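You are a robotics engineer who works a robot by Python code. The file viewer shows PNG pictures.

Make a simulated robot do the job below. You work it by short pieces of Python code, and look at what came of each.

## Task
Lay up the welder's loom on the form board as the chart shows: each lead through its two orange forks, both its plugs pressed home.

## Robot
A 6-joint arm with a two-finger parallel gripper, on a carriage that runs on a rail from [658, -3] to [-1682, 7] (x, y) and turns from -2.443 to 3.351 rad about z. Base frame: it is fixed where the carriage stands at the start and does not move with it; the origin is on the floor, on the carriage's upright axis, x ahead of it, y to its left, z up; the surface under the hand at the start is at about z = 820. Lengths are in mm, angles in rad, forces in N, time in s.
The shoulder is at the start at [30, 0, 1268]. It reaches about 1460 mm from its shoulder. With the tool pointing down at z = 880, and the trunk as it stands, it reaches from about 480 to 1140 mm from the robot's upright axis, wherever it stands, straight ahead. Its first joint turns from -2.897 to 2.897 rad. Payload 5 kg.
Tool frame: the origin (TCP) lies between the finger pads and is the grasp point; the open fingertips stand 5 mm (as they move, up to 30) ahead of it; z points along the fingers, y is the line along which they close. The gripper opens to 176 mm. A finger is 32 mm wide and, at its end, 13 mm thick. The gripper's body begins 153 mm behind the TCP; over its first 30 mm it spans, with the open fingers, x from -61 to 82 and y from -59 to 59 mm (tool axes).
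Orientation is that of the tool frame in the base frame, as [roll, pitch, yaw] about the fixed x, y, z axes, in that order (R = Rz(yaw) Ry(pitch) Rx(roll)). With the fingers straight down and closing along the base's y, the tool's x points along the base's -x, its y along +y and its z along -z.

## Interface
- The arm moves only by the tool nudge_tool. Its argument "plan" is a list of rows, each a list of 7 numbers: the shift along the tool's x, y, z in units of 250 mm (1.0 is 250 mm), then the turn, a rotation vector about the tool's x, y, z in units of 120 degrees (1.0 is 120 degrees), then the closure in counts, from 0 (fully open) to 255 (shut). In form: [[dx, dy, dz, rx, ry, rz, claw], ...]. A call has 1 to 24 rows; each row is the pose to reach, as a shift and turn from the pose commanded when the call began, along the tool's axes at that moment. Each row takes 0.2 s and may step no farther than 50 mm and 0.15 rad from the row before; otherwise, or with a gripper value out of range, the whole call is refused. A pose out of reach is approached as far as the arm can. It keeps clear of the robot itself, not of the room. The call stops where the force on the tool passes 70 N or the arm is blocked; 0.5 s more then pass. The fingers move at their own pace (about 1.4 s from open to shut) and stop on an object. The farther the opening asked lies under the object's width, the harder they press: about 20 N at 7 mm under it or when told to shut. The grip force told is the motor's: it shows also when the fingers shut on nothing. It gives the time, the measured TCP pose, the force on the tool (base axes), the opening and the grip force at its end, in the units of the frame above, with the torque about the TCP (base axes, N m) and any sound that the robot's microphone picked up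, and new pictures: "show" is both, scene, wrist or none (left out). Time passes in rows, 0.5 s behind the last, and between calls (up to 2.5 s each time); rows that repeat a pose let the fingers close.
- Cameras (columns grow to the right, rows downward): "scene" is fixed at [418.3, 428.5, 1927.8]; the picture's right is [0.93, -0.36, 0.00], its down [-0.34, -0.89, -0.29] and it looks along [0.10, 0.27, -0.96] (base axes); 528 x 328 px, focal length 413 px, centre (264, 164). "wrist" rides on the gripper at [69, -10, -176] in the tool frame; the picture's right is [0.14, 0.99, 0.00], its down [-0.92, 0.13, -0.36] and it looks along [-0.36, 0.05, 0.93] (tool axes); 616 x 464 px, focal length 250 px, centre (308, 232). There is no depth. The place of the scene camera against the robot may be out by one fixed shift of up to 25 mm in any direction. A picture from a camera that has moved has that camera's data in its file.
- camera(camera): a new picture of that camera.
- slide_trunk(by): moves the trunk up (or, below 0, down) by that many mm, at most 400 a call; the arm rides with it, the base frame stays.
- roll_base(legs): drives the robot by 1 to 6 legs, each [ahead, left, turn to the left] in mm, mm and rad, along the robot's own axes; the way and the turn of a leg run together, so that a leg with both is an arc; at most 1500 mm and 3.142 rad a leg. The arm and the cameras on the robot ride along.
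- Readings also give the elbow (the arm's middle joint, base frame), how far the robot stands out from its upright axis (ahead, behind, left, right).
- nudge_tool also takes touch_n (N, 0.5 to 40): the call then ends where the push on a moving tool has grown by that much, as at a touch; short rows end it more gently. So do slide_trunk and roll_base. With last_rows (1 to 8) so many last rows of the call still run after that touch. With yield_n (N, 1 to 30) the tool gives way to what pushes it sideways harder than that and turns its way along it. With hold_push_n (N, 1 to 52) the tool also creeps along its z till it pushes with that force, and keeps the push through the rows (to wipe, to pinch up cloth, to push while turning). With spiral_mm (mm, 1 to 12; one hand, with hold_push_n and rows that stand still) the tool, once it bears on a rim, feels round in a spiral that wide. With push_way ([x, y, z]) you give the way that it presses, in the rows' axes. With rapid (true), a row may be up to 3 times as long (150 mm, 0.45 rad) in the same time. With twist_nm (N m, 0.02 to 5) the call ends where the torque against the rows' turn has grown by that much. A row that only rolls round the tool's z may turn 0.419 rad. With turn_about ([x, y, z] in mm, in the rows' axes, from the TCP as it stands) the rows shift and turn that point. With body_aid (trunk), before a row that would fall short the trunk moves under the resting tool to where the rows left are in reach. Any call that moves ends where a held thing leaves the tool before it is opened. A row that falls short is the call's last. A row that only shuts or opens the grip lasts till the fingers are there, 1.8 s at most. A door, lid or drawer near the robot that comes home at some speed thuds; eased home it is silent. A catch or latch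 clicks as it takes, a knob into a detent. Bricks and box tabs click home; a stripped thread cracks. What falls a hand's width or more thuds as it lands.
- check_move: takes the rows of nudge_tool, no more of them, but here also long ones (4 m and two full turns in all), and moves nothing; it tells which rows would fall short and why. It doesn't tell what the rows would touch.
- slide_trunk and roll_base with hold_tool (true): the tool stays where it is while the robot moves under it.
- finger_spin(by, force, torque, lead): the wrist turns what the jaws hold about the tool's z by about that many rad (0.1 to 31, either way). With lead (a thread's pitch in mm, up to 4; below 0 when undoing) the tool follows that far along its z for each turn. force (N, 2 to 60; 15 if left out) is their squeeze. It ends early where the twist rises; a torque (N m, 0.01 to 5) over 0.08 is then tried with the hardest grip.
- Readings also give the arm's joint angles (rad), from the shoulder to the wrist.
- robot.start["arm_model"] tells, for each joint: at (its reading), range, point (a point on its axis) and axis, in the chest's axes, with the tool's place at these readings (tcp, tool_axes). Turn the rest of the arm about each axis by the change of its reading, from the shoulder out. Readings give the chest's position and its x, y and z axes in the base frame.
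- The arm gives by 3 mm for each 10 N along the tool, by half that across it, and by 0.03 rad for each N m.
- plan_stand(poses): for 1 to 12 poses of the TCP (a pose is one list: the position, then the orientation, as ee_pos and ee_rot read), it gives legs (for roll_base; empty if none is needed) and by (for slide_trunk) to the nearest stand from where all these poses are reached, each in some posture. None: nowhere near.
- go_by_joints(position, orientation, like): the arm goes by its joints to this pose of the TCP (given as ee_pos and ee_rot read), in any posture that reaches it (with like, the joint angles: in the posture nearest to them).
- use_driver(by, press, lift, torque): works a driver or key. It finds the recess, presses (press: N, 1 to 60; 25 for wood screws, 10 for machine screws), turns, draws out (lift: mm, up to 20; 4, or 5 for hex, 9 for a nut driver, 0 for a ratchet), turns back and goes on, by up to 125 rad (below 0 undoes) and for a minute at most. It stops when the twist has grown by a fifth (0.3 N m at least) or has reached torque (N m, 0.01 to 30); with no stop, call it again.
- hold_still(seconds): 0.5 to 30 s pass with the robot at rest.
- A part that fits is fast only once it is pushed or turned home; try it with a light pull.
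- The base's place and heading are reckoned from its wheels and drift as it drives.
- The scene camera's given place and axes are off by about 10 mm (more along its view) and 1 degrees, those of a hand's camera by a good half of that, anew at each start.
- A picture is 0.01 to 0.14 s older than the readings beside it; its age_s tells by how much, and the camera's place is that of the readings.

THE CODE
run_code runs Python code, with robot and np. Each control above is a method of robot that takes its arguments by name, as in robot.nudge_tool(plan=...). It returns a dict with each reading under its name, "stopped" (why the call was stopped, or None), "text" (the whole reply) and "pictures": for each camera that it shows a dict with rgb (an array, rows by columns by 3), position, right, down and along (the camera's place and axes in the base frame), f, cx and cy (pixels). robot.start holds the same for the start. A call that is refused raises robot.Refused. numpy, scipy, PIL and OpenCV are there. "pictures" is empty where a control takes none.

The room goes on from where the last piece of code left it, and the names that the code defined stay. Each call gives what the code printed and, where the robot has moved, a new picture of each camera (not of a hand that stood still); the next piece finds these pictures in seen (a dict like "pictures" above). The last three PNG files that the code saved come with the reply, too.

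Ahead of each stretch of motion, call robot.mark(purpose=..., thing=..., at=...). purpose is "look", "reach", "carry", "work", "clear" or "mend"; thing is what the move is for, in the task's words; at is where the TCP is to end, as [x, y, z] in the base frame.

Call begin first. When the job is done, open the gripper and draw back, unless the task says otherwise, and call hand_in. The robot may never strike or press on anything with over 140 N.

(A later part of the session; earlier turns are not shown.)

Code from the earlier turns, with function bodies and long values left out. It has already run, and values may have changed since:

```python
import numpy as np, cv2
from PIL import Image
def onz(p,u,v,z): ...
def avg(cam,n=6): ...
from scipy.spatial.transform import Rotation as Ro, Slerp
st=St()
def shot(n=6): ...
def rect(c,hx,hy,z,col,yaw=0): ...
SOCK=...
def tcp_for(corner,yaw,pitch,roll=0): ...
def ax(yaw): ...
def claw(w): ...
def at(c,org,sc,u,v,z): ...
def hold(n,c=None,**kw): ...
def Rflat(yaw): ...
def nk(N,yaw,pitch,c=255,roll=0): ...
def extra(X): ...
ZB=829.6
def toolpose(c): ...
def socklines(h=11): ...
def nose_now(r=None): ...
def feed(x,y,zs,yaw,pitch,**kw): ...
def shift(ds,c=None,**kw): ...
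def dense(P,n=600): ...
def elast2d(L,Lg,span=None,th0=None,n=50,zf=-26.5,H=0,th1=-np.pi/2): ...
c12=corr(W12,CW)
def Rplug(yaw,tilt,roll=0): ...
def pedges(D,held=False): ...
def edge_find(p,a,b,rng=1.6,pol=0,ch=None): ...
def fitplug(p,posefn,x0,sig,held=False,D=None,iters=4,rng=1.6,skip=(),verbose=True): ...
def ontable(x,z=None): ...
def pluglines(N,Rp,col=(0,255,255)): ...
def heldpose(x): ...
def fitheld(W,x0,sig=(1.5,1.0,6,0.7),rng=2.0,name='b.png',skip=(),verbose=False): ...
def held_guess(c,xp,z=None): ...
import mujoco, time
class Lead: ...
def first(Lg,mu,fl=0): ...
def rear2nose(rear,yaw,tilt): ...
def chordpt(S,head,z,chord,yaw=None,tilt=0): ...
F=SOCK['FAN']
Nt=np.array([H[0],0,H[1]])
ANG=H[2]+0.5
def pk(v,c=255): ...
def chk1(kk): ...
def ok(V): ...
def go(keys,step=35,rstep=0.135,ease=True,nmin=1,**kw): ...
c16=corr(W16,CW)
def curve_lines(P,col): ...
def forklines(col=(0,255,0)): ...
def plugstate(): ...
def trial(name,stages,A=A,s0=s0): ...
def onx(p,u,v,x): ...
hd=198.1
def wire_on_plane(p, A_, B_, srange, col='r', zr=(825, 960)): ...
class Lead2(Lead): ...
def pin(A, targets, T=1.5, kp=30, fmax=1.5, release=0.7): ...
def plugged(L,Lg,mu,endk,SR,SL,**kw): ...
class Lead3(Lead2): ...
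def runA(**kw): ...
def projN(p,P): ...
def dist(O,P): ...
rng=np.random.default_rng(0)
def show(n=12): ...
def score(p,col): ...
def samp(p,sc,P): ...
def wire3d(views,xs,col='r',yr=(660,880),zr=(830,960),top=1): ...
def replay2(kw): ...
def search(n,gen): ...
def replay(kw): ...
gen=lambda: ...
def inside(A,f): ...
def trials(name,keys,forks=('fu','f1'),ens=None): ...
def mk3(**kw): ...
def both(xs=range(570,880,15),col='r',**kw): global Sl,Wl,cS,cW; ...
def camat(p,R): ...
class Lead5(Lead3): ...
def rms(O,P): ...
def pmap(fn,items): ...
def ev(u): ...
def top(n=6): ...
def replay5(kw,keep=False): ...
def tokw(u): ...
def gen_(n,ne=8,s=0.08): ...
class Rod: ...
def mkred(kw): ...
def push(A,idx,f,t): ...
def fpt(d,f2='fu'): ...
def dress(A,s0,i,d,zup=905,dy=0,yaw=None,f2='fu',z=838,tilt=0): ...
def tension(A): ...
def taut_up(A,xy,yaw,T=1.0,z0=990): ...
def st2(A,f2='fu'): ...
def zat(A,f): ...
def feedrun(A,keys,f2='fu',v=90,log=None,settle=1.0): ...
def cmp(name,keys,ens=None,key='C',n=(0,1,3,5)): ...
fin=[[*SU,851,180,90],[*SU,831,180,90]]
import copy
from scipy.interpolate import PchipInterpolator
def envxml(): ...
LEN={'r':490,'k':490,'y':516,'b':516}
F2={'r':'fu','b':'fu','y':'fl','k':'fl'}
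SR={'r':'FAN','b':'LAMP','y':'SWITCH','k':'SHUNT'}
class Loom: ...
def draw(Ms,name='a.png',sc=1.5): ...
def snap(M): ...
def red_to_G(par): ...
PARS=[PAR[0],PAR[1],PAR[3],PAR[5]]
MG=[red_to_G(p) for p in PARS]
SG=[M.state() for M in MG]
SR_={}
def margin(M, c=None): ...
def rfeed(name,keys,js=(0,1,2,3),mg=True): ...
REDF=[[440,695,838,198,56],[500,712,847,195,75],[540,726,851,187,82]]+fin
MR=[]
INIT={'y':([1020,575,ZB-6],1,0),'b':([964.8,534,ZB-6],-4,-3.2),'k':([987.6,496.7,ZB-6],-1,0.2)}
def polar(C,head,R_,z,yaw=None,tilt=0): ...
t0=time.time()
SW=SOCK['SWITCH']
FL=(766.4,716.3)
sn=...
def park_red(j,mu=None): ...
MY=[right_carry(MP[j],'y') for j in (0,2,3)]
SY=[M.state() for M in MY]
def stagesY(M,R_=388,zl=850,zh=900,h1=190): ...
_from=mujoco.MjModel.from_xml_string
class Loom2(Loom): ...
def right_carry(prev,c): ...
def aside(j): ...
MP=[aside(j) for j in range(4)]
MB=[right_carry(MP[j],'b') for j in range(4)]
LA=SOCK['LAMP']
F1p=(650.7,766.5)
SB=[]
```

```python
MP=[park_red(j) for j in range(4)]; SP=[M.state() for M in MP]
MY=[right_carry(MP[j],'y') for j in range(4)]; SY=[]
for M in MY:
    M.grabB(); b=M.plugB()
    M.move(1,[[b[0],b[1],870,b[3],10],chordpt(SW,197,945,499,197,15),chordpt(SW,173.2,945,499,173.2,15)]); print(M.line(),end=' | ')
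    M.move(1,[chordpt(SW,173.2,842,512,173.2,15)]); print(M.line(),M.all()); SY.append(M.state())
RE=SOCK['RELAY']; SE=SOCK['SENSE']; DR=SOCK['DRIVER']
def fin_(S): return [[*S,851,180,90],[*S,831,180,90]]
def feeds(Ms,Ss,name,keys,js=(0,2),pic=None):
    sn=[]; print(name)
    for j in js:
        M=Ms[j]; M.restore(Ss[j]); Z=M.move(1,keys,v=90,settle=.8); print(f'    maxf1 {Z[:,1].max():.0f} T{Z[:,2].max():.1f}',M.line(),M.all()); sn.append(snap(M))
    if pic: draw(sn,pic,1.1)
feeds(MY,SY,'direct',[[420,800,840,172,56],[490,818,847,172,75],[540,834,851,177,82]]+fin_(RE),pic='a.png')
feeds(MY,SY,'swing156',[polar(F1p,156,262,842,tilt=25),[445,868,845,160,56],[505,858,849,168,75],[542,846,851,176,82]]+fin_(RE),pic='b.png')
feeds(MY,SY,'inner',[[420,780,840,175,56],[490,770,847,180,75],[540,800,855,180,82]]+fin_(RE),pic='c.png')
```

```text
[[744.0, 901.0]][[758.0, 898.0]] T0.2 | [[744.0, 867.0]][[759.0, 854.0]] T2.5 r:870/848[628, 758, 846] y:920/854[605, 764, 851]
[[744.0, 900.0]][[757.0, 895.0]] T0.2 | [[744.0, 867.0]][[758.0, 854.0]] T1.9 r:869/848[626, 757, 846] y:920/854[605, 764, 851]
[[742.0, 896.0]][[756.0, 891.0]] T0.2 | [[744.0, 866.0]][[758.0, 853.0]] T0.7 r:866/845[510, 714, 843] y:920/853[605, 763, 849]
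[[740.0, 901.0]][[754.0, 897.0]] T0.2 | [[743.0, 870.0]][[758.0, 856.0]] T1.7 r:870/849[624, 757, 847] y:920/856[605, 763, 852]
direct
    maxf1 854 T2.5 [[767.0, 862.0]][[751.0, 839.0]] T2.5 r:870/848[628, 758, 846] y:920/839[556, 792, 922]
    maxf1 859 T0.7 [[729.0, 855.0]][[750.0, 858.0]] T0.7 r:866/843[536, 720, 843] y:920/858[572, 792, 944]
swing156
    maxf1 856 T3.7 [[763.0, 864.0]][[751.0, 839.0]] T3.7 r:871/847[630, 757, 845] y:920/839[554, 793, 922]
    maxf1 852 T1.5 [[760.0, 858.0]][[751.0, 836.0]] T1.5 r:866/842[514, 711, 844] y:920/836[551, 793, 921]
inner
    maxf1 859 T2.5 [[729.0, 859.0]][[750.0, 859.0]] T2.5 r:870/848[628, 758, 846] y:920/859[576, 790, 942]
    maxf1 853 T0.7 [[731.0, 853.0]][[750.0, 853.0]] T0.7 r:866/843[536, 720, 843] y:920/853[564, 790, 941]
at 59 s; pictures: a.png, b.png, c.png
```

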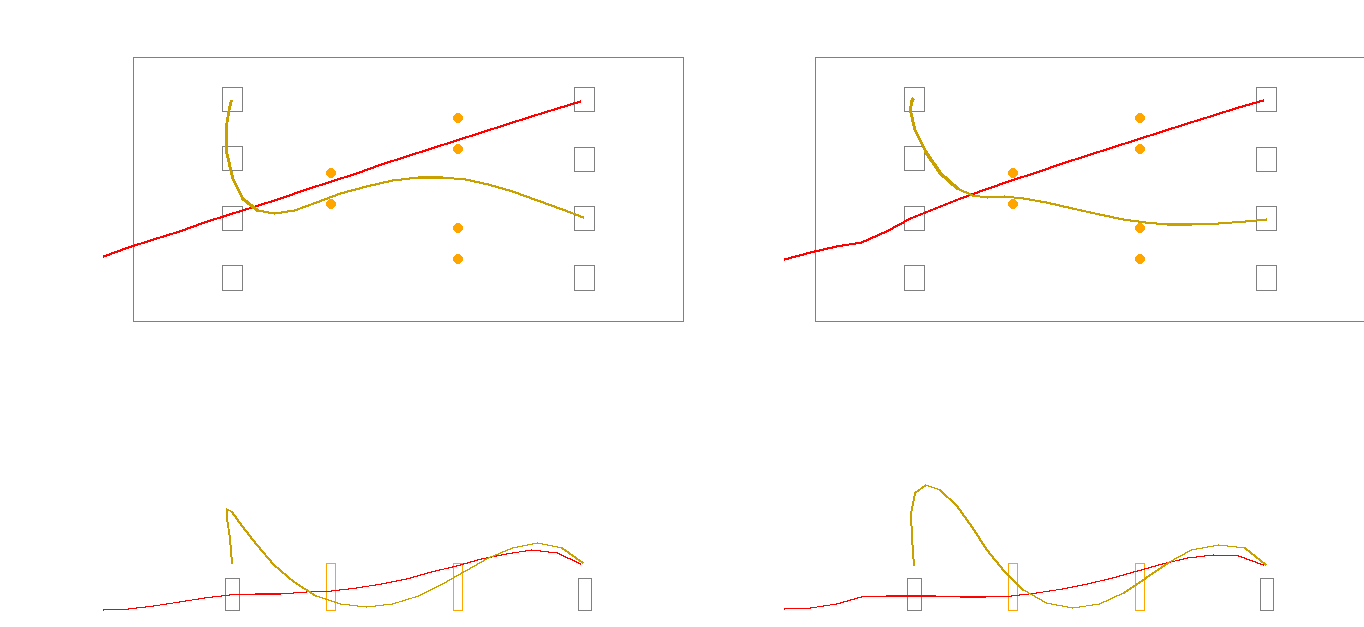

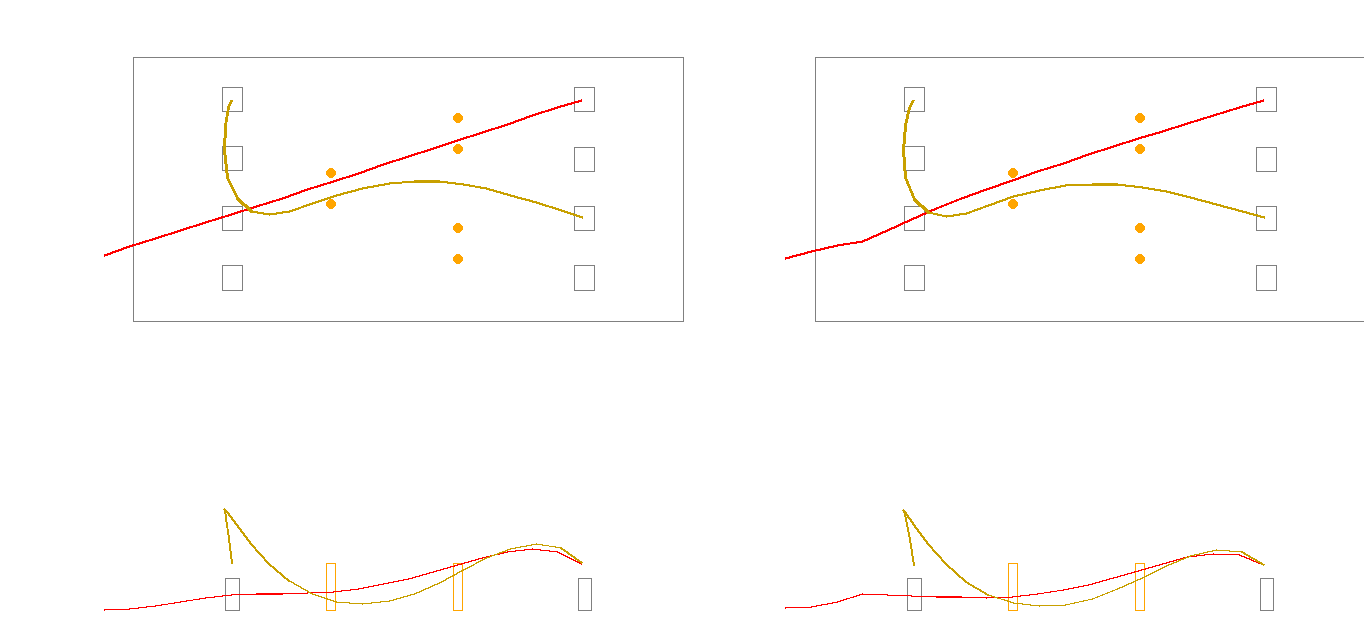

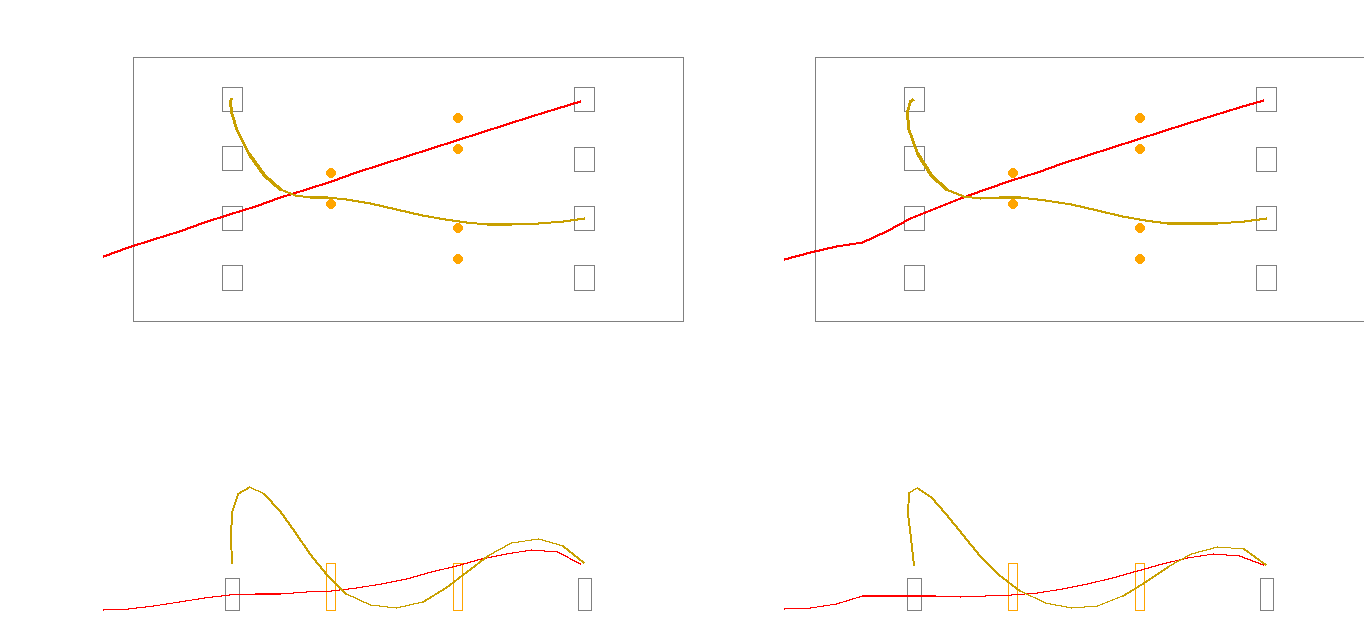

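```python
MR2=[];SR2=[]
for j in range(4):
    M=MG[j]; M.restore(SR_[j]); M.move(1,REDF,v=90,settle=.8); M2=Loom2(['r'],M.par,M); M2.wait(.3); MR2.append(M2); SR2.append(M2.state())
M=MR2[0]; print([M.gpos(i).round().tolist() for i in range(3,11)])
def tryd(Ms,Ss,name,fn,js=(0,2),pic=None,mg=True):
    sn=[]; print(name)
    for j in js:
        M=Ms[j]; M.restore(Ss[j]); h=fn(M); print(f'    held {h:.0f} max{M.Z[:,0].max():.0f}/{M.Z[:,1].max():.0f} T{M.Z[:,2].max():.1f}',M.all(),margin(M) if mg and max(M.z(F2[M.c]),M.z('f1'))<873 else ''); sn.append(snap(M))
    if pic: draw(sn,pic,1.1)
def todest(M,i,dests,**kw):
    p=M.gpos(i); return M.dress(i,[[d[0]-p[0],d[1]-p[1],d[2]-p[2],d[3],d[4]] for d in dests],**kw)
tryd(MR2,SR2,'i8 60',lambda M:todest(M,8,[[690,815,836,-10,0],[680,845,836,-15,0]]),pic='a.png')
tryd(MR2,SR2,'i8 85',lambda M:todest(M,8,[[690,815,836,-10,0],[672,870,836,-15,0]]),pic='b.png')
tryd(MR2,SR2,'i9',lambda M:todest(M,9,[[680,800,836,-10,0],[670,860,836,0,0]]),pic='c.png')
```

```text
[[802.0, 826.0, 879.0], [781.0, 820.0, 868.0], [761.0, 814.0, 856.0], [741.0, 807.0, 845.0], [720.0, 797.0, 836.0], [699.0, 786.0, 832.0], [678.0, 774.0, 834.0], [659.0, 761.0, 842.0]]
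i8 60
    held 859 max861/920 T0.5 r:857/891[613, 728, 917] 
    held 857 max858/920 T0.3 r:855/885[613, 722, 920] 
i8 85
    held 856 max861/920 T45.6 r:857/920[580, 779, 919] 
    held 855 max858/920 T37.3 r:860/920[583, 766, 930] 
i9
    held 860 max860/920 T0.2 r:858/920[574, 784, 916] 
    held 857 max858/920 T0.2 r:857/920[576, 772, 928]
at 59 s; pictures: a.png, b.png, c.png
```

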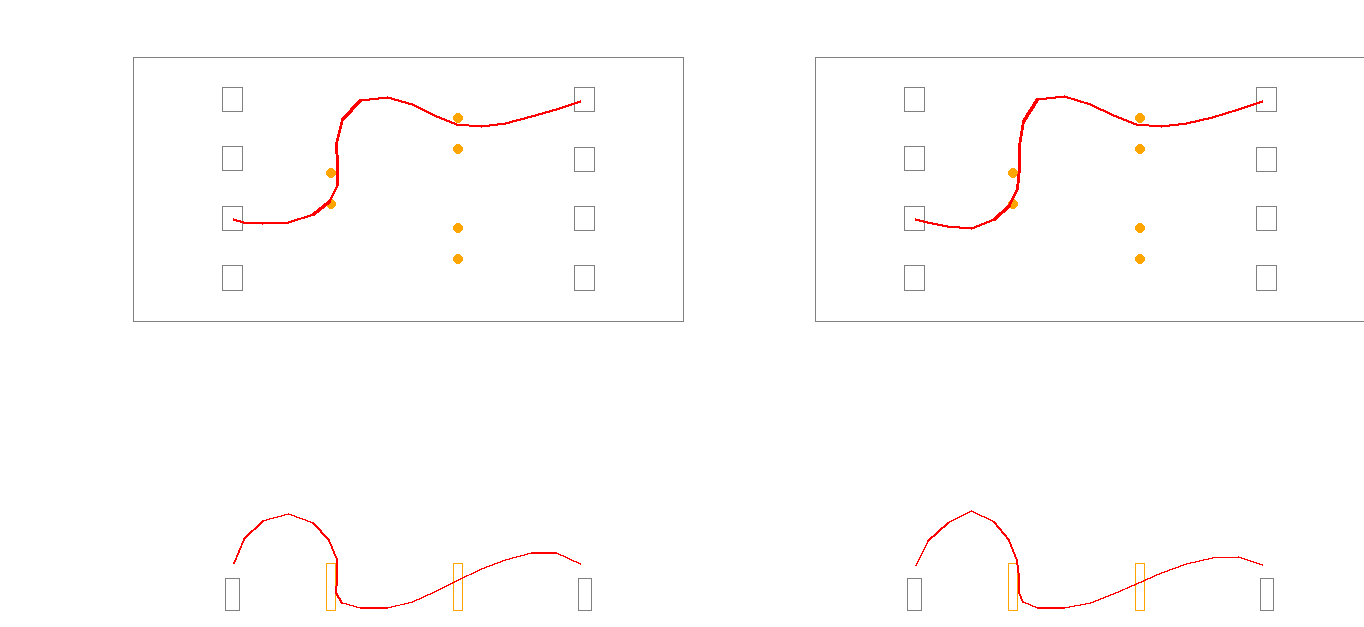

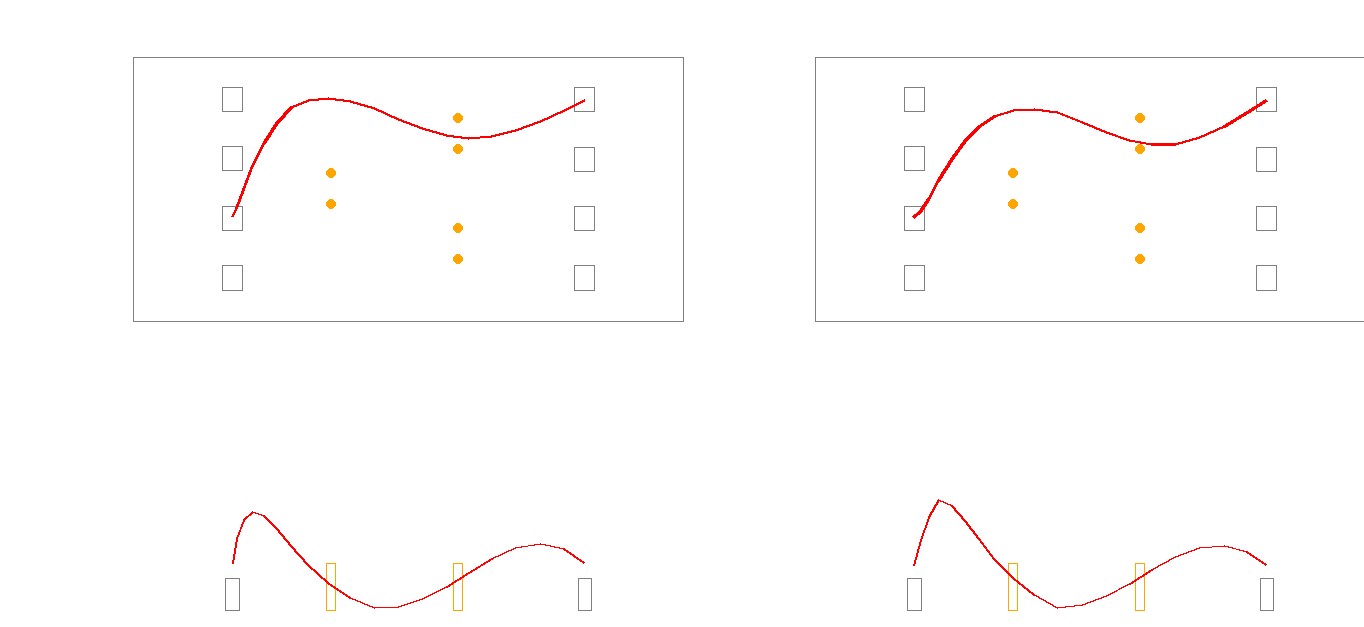

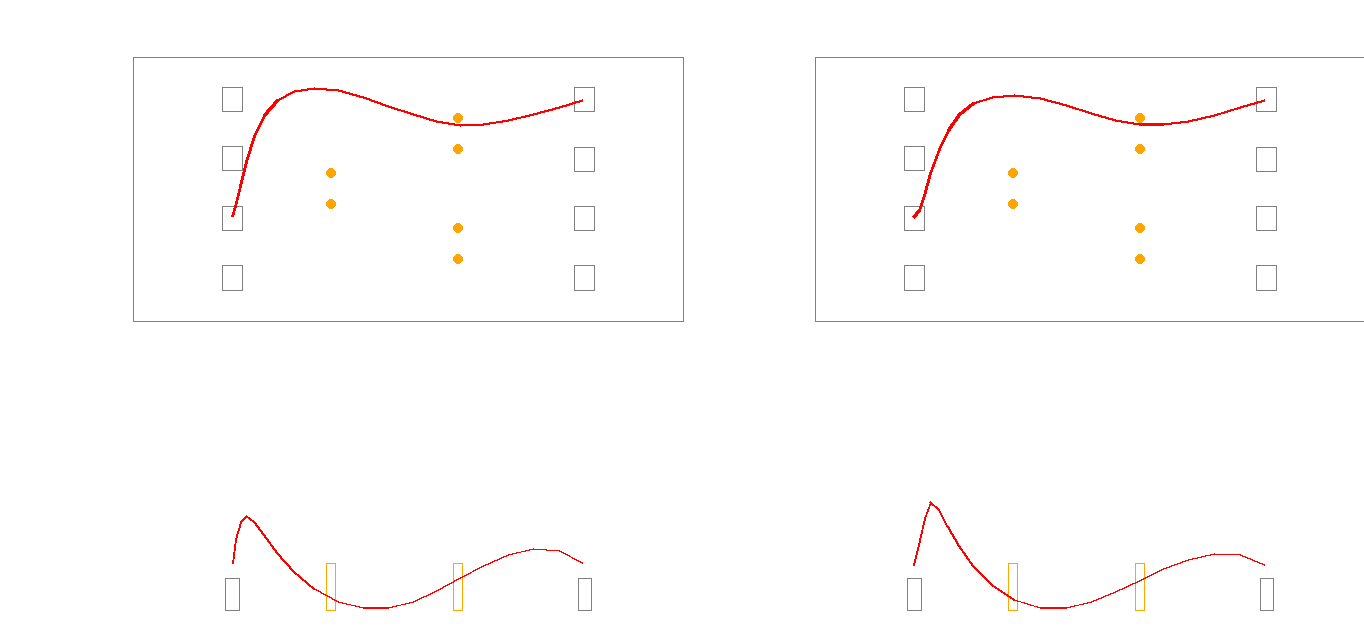

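```python
feeds(MY,SY,'yaw215',[[400,850,845,175,35],[460,865,847,205,50],[520,860,850,220,60],[550,848,851,205,78]]+fin_(RE),pic='a.png')
feeds(MY,SY,'yaw240',[[400,850,845,175,25],[450,860,847,215,35],[505,850,850,245,45],[545,842,851,225,70]]+fin_(RE),pic='b.png')
feeds(MY,SY,'far +y',[[400,870,845,165,35],[455,890,850,175,55],[540,890,865,195,65],[570,875,865,200,75],[565,850,853,190,85]]+fin_(RE),pic='c.png')
```

```text
yaw215
    maxf1 854 T2.5 [[727.0, 874.0]][[760.0, 842.0]] T2.5 r:865/838[559, 734, 843] y:920/842[601, 867, 916]
    maxf1 852 T0.7 [[728.0, 872.0]][[761.0, 839.0]] T0.7 r:861/836[509, 722, 846] y:920/839[597, 873, 913]
yaw240
    maxf1 854 T2.5 [[721.0, 876.0]][[761.0, 840.0]] T2.5 r:864/836[560, 733, 843] y:876/840[603, 864, 918]
    maxf1 852 T0.7 [[718.0, 873.0]][[761.0, 839.0]] T0.7 r:860/835[511, 720, 846] y:873/839[595, 867, 921]
far +y
    maxf1 855 T2.5 [[765.0, 864.0]][[751.0, 840.0]] T2.5 r:871/847[629, 757, 846] y:920/840[555, 793, 922]
    maxf1 852 T0.7 [[769.0, 857.0]][[751.0, 840.0]] T0.7 r:866/842[511, 716, 846] y:920/840[554, 794, 923]
at 59 s; pictures: a.png, b.png, c.png
```

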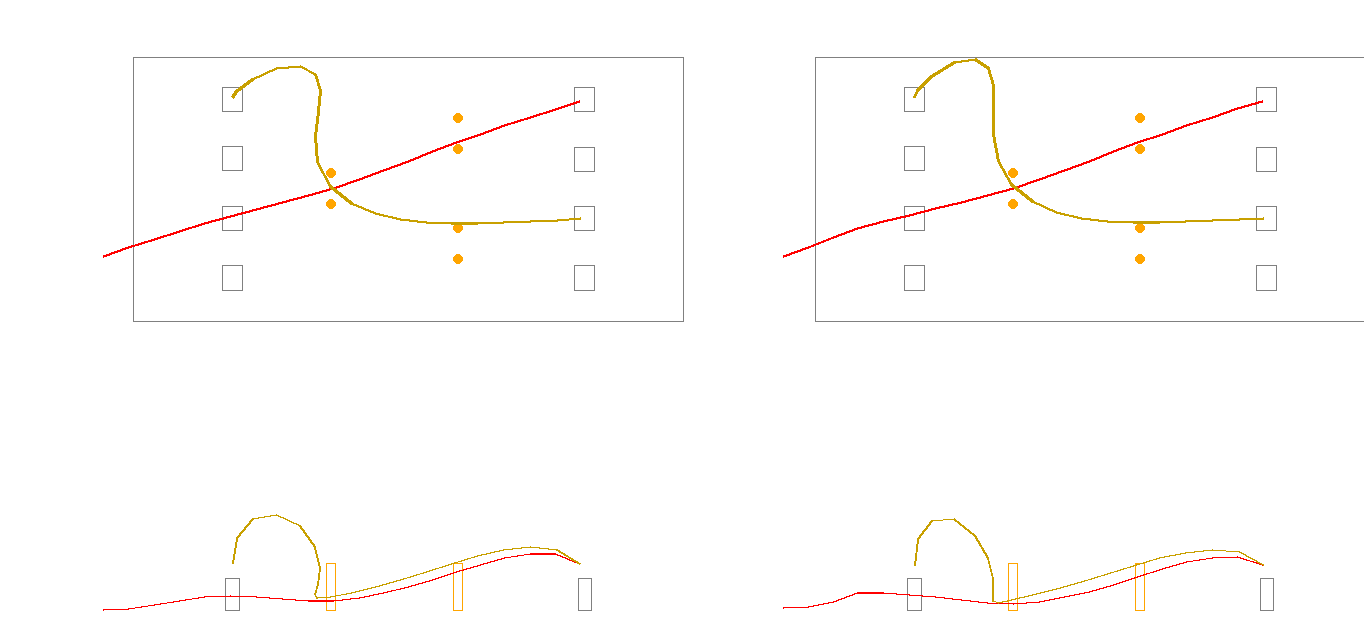

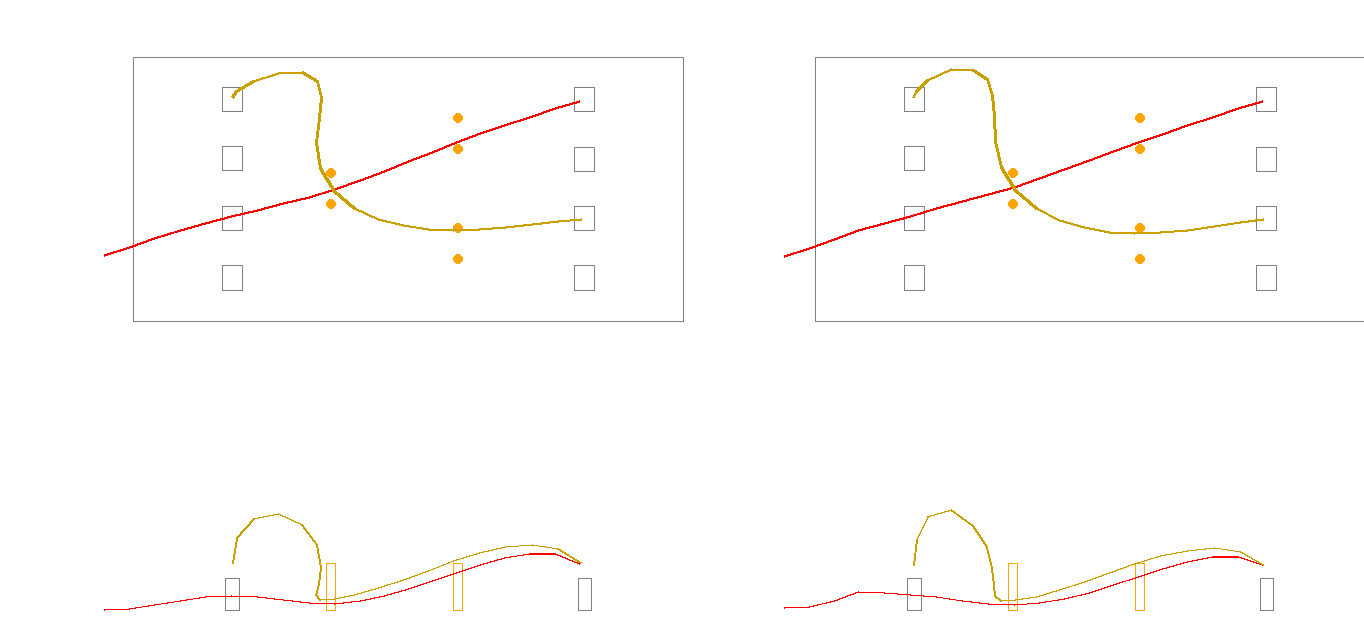

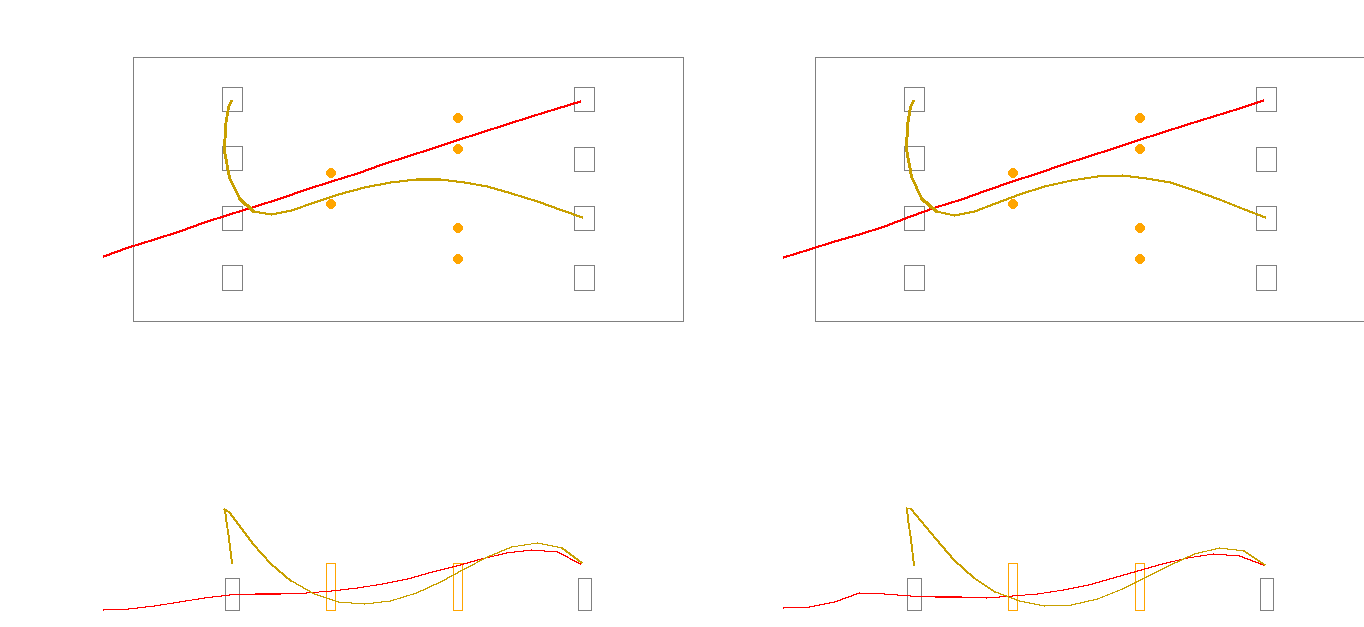

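```python
YF=[[400,850,845,175,40],[460,865,847,205,58],[520,860,850,222,68],[550,848,851,205,80]]+fin_(RE)
SY2=[]
for M,s0 in zip(MY,SY):
    M.restore(s0); M.move(1,YF,v=90,settle=.8); print(M.line(),M.all()); SY2.append(M.state())
M=MY[0]; print([M.gpos(i).round().tolist() for i in range(2,11)])
def gripdress(M,i,xt,yt,zup,zlow,dyaw=0,dt=0):
    p=M.gpos(i); return todest(M,i,[[p[0],p[1],zup,0,0],[p[0],yt,zup,dyaw,0],[xt,yt,zlow,dyaw,dt]])
tryd(MY,SY2,'i3',lambda M:gripdress(M,3,M.gpos(3)[0],713,895,850,10,0),js=(0,1,2),pic='a.png')
tryd(MY,SY2,'i6',lambda M:gripdress(M,6,M.gpos(6)[0]-1,707,880,838,0,20),js=(0,1,2),pic='b.png')
```

```text
[[728.0, 871.0]][[760.0, 844.0]] T2.5 r:865/840[559, 734, 843] y:920/844[597, 865, 923]
[[728.0, 873.0]][[761.0, 844.0]] T1.9 r:864/840[558, 733, 843] y:920/844[601, 870, 915]
[[729.0, 865.0]][[762.0, 840.0]] T0.7 r:860/836[510, 719, 846] y:920/840[591, 867, 926]
[[701.0, 857.0]][[751.0, 861.0]] T1.7 r:870/849[625, 757, 847] y:857/861[587, 802, 940]
[[820.0, 729.0, 885.0], [796.0, 729.0, 880.0], [772.0, 728.0, 873.0], [749.0, 729.0, 865.0], [726.0, 730.0, 858.0], [703.0, 734.0, 852.0], [680.0, 741.0, 847.0], [659.0, 753.0, 844.0], [644.0, 772.0, 845.0]]
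i3
    held 840 max920/847 T0.4 r:871/848[629, 757, 846] y:849/877[592, 806, 947] 
    held 841 max920/846 T0.6 r:861/835[559, 733, 843] y:859/839[593, 854, 930] [0.1, 0.03]
    held 841 max920/844 T0.7 r:865/842[510, 720, 846] y:847/865[583, 809, 947] [0.1, 0.1]
i6
    held 848 max920/847 T0.3 r:872/848[629, 757, 846] y:854/873[595, 804, 944] 
    held 848 max920/846 T0.3 r:861/835[558, 733, 843] y:860/840[592, 846, 932] ['>.2', 0.03]
    held 847 max920/846 T0.3 r:865/842[510, 720, 846] y:853/858[585, 807, 944] [0.1, 0.1]
at 59 s; pictures: none, as the robot has not moved
```

```python
def bare(j,c):
    M=Loom2([c],PARS[j]); N,yaw,ly=INIT[c]; M.lay(N,yaw,ly); x,y=SOCK[SR[c]]
    M.move(0,[[N[0]-4,N[1],865,yaw,4],[(N[0]+x)/2+25,N[1]*.65+y*.35,930,0,35],[x+15,y-20,915,0,75],[x,y,868,0,90],[x,y,831,0,90]],v=140,settle=.8); return M
BY=[];BYS=[]
for j in range(4):
    M=bare(j,'y'); M.grabB(); b=M.plugB()
    M.move(1,[[b[0],b[1],870,b[3],10],chordpt(SW,197,945,499,197,15),chordpt(SW,173.2,945,499,173.2,15)]); M.move(1,[chordpt(SW,173.2,838,513,173.2,15)],settle=.8); BY.append(M); BYS.append(M.state())
ylo=np.array([360,790,838,165,10, 420,760,842,170,10, 480,760,850,180,15, 530,790,853,180,40.]); yhi=np.array([430,865,870,215,80, 490,875,880,260,85, 560,885,900,280,90, 600,880,900,260,100.])
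def ykeys(u): return (ylo+np.clip(u,0,1)*(yhi-ylo)).reshape(4,5).round().tolist()
def yeval(keys,js=(0,2,3),verbose=False):
    cs=[]
    for j in js:
        M=BY[j]; M.restore(BYS[j]); Z=M.move(1,keys+fin_(RE),v=100,settle=.4); z1=Z[:,1].max(); a=M.line()
        if z1>880: cs.append(200); continue
        p=M.gpos(3); gripdress(M,3,p[0],713,895,850,10,0)
        for i in(14,15,16): M.d.xfrc_applied[M.ID['y'][i],1]=-0.012
        M.wait(.5); M.d.xfrc_applied[:]=0; M.wait(.5); pk_=M.peak()
        c=max(z1-856,0)+max(M.z('f1')-838,0)+max(M.z('fl')-850,0)+0.5*max(865-pk_[1],0)+0.3*max(pk_[2]-900,0)+3*max(Z[3:,2].max()-2.5,0); cs.append(c)
        if verbose: print('   ',z1.round(),a,M.all())
    return float(np.mean(cs)*.5+.5*max(cs))
def yev(u):
    try: return yeval(ykeys(u))
    except Exception: return 300.
t0=time.time(); U=list(rng.uniform(size=(50,20))); YP=list(zip(U,pmap(yev,U))); YP.sort(key=lambda x:x[1]); print(time.time()-t0)
for u,c in YP[:6]: print(round(c,1),ykeys(u))
```

```text
202.55551958084106
28.4 [[395.0, 833.0, 856.0, 185.0, 54.0], [432.0, 852.0, 867.0, 173.0, 53.0], [540.0, 803.0, 882.0, 224.0, 28.0], [569.0, 797.0, 889.0, 195.0, 77.0]]
33.6 [[419.0, 804.0, 853.0, 175.0, 54.0], [480.0, 789.0, 851.0, 244.0, 39.0], [556.0, 774.0, 876.0, 271.0, 76.0], [597.0, 880.0, 893.0, 234.0, 56.0]]
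46.6 [[387.0, 844.0, 855.0, 189.0, 31.0], [479.0, 872.0, 862.0, 232.0, 79.0], [482.0, 775.0, 886.0, 210.0, 39.0], [576.0, 865.0, 864.0, 233.0, 89.0]]
46.6 [[422.0, 852.0, 851.0, 209.0, 42.0], [469.0, 873.0, 855.0, 204.0, 65.0], [541.0, 771.0, 861.0, 221.0, 46.0], [539.0, 803.0, 867.0, 241.0, 70.0]]
48.0 [[376.0, 833.0, 848.0, 181.0, 44.0], [486.0, 862.0, 867.0, 259.0, 36.0], [483.0, 805.0, 873.0, 229.0, 77.0], [552.0, 837.0, 893.0, 195.0, 95.0]]
53.6 [[383.0, 795.0, 862.0, 185.0, 41.0], [488.0, 777.0, 874.0, 195.0, 27.0], [488.0, 866.0, 852.0, 182.0, 76.0], [595.0, 833.0, 870.0, 236.0, 50.0]]
at 59 s; pictures: none, as the robot has not moved
```

```python
def evo(P,fn,n,ne=5,s=0.1):
    P.sort(key=lambda x:x[1]); E=np.array([u for u,c in P[:ne]]); U=[]
    for i in range(n):
        a=E[min(rng.integers(ne),rng.integers(ne))]; b,c=E[rng.choice(ne,2,replace=False)]
        U.append(np.clip(a+0.4*(b-c)*(rng.uniform(size=len(a))<.6)+rng.normal(size=len(a))*s,0,1))
    P.extend(zip(U,pmap(fn,U))); P.sort(key=lambda x:x[1])
t0=time.time()
for it in range(3): evo(YP,yev,20)
print(time.time()-t0)
for u,c in YP[:6]: print(round(c,1),ykeys(u))
yeval(ykeys(YP[0][0]),js=(0,1,2,3),verbose=True); draw([snap(BY[0]),snap(BY[2])],'a.png',1.1)
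```

```text
252.85700273513794
19.0 [[414.0, 830.0, 856.0, 176.0, 47.0], [457.0, 819.0, 874.0, 210.0, 46.0], [560.0, 765.0, 867.0, 245.0, 69.0], [591.0, 835.0, 884.0, 257.0, 57.0]]
19.4 [[420.0, 842.0, 852.0, 174.0, 46.0], [470.0, 816.0, 865.0, 210.0, 50.0], [560.0, 767.0, 880.0, 256.0, 61.0], [593.0, 853.0, 877.0, 240.0, 57.0]]
19.4 [[421.0, 851.0, 857.0, 173.0, 48.0], [485.0, 796.0, 860.0, 223.0, 41.0], [548.0, 763.0, 883.0, 267.0, 72.0], [600.0, 853.0, 878.0, 245.0, 61.0]]
19.8 [[405.0, 853.0, 855.0, 171.0, 42.0], [489.0, 792.0, 854.0, 224.0, 48.0], [560.0, 770.0, 890.0, 276.0, 56.0], [581.0, 858.0, 877.0, 259.0, 58.0]]
19.9 [[406.0, 845.0, 854.0, 170.0, 39.0], [464.0, 827.0, 871.0, 218.0, 33.0], [559.0, 768.0, 878.0, 231.0, 69.0], [578.0, 831.0, 882.0, 248.0, 68.0]]
19.9 [[418.0, 843.0, 858.0, 173.0, 48.0], [490.0, 793.0, 860.0, 220.0, 50.0], [560.0, 770.0, 884.0, 270.0, 58.0], [595.0, 858.0, 879.0, 247.0, 45.0]]
    853.0 [[729.0, 869.0]][[761.0, 836.0]] T4.2 y:865/835[605, 864, 911]
    854.0 [[729.0, 868.0]][[761.0, 836.0]] T3.3 y:864/835[606, 862, 916]
    851.0 [[729.0, 866.0]][[761.0, 836.0]] T1.8 y:861/835[577, 861, 908]
    854.0 [[729.0, 870.0]][[761.0, 836.0]] T2.1 y:867/835[599, 867, 911]
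at 59 s; pictures: a.png
```

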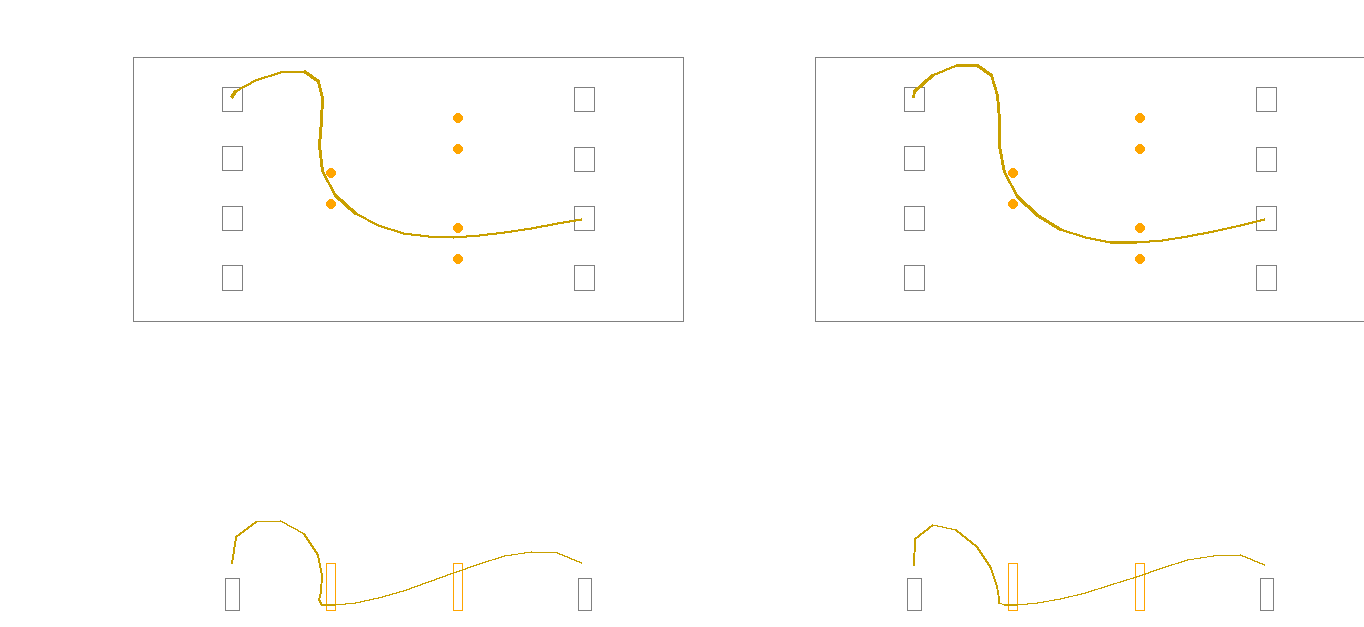

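```python
YF=[[415,835,852,175,45],[475,805,865,215,48],[558,768,878,255,62],[585,835,880,245,62]]+fin_(RE)
BYS2=[]
for M,s0 in zip(BY,BYS):
    M.restore(s0); Z=M.move(1,YF,v=100,settle=.5); print(Z[:,1].max().round(),M.line(),M.all()); BYS2.append(M.state())
print([BY[0].gpos(i).round().tolist() for i in range(1,8)])
def gd(M,i,dx,yt,zup,zlow,dyaw=0,dt=0):
    p=M.gpos(i); return todest(M,i,[[p[0],p[1],zup,0,0],[p[0],yt,zup,dyaw,0],[p[0]+dx,yt,zlow,dyaw,dt]])
tryd(BY,BYS2,'i2',lambda M:gd(M,2,10,716,900,840,10,0),js=(0,2,3),pic='a.png')
tryd(BY,BYS2,'i3',lambda M:gd(M,3,0,713,895,837,10,15),js=(0,2,3),pic='b.png')
tryd(BY,BYS2,'i3 flat',lambda M:gd(M,3,4,713,895,837,10,0),js=(0,2,3))
```

```text
853.0 [[728.0, 873.0]][[761.0, 836.0]] T4.2 y:920/836[582, 859, 910]
854.0 [[728.0, 871.0]][[760.0, 835.0]] T3.3 y:920/835[603, 867, 915]
851.0 [[729.0, 867.0]][[762.0, 837.0]] T1.8 y:920/837[576, 864, 906]
854.0 [[728.0, 873.0]][[761.0, 836.0]] T2.1 y:920/836[576, 859, 910]
[[844.0, 730.0, 885.0], [820.0, 729.0, 886.0], [796.0, 728.0, 881.0], [773.0, 728.0, 875.0], [749.0, 728.0, 867.0], [726.0, 729.0, 859.0], [704.0, 733.0, 851.0]]
i2
    held 835 max920/837 T4.5 y:845/835[603, 860, 917] ['>.2', 0.1]
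    held 835 max920/838 T6.6 y:843/835[578, 860, 908] ['>.2', 0.2]
    held 835 max920/838 T4.7 y:858/835[597, 864, 915] ['>.2', 0.2]
i3
    held 835 max920/837 T0.5 y:858/835[605, 861, 915] ['>.2', 0.1]
    held 835 max920/838 T0.5 y:854/835[578, 860, 908] ['>.2', 0.2]
    held 835 max920/837 T0.4 y:864/835[598, 865, 913] ['>.2', 0.2]
i3 flat
    held 835 max920/837 T0.4 y:858/835[605, 861, 915] ['>.2', 0.1]
    held 835 max920/838 T0.5 y:855/835[578, 860, 908] ['>.2', 0.2]
    held 835 max920/837 T0.5 y:864/835[598, 865, 913] ['>.2', 0.2]
at 59 s; pictures: none, as the robot has not moved
```

```python
import inspect, time
s=avg('scene'); w=shot()
Image.fromarray(s['rgb']).resize((1584,984),Image.BICUBIC).save('s.png')
Image.fromarray(w['rgb']).resize((1232,928),Image.BICUBIC).save('w.png')
print(st.p,st.yaw,st.pitch,st.roll,st.claw,Nt,ANG)
print(st.last['text'])
```

```text
[539.44291586 731.5        889.79716792] 180.0 -26.37359570080205 0.0 255.0 [-2.43714643  0.         44.5128532 ] 26.37359570080205
time_s: 59.3
ee_pos: [539.8, 730.9, 888.9]
ee_rot: [3.138, 0.462, 3.14]
force: [-0.1, -0.4, 0.0]
wrist_torque: [0.04, 0.02, 0.01]
width: 16.2
grip_force: 19.8
joint angles: [-1.901, 1.079, 0.0, 1.772, -0.831, 0.611, 2.655]
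elbow: [447.1, 561.9, 1624.8]
joints allow a turn about the tool's z of: [0.349, -5.585]
trunk travel left (down, up): [-325.0, 25.0]
robot x, y, heading: [599.1, -5.1, -0.015]
stands out: [285.0, 2517.0, 797.0, 247.0]
chest position: [603.4, -1.4, 1357.1]
chest axes: [[1.0, -0.0099, 0.0], [0.0099, 1.0, -0.0001], [0.0, 0.0001, 1.0]]
at 59 s; pictures: s.png, w.png
```

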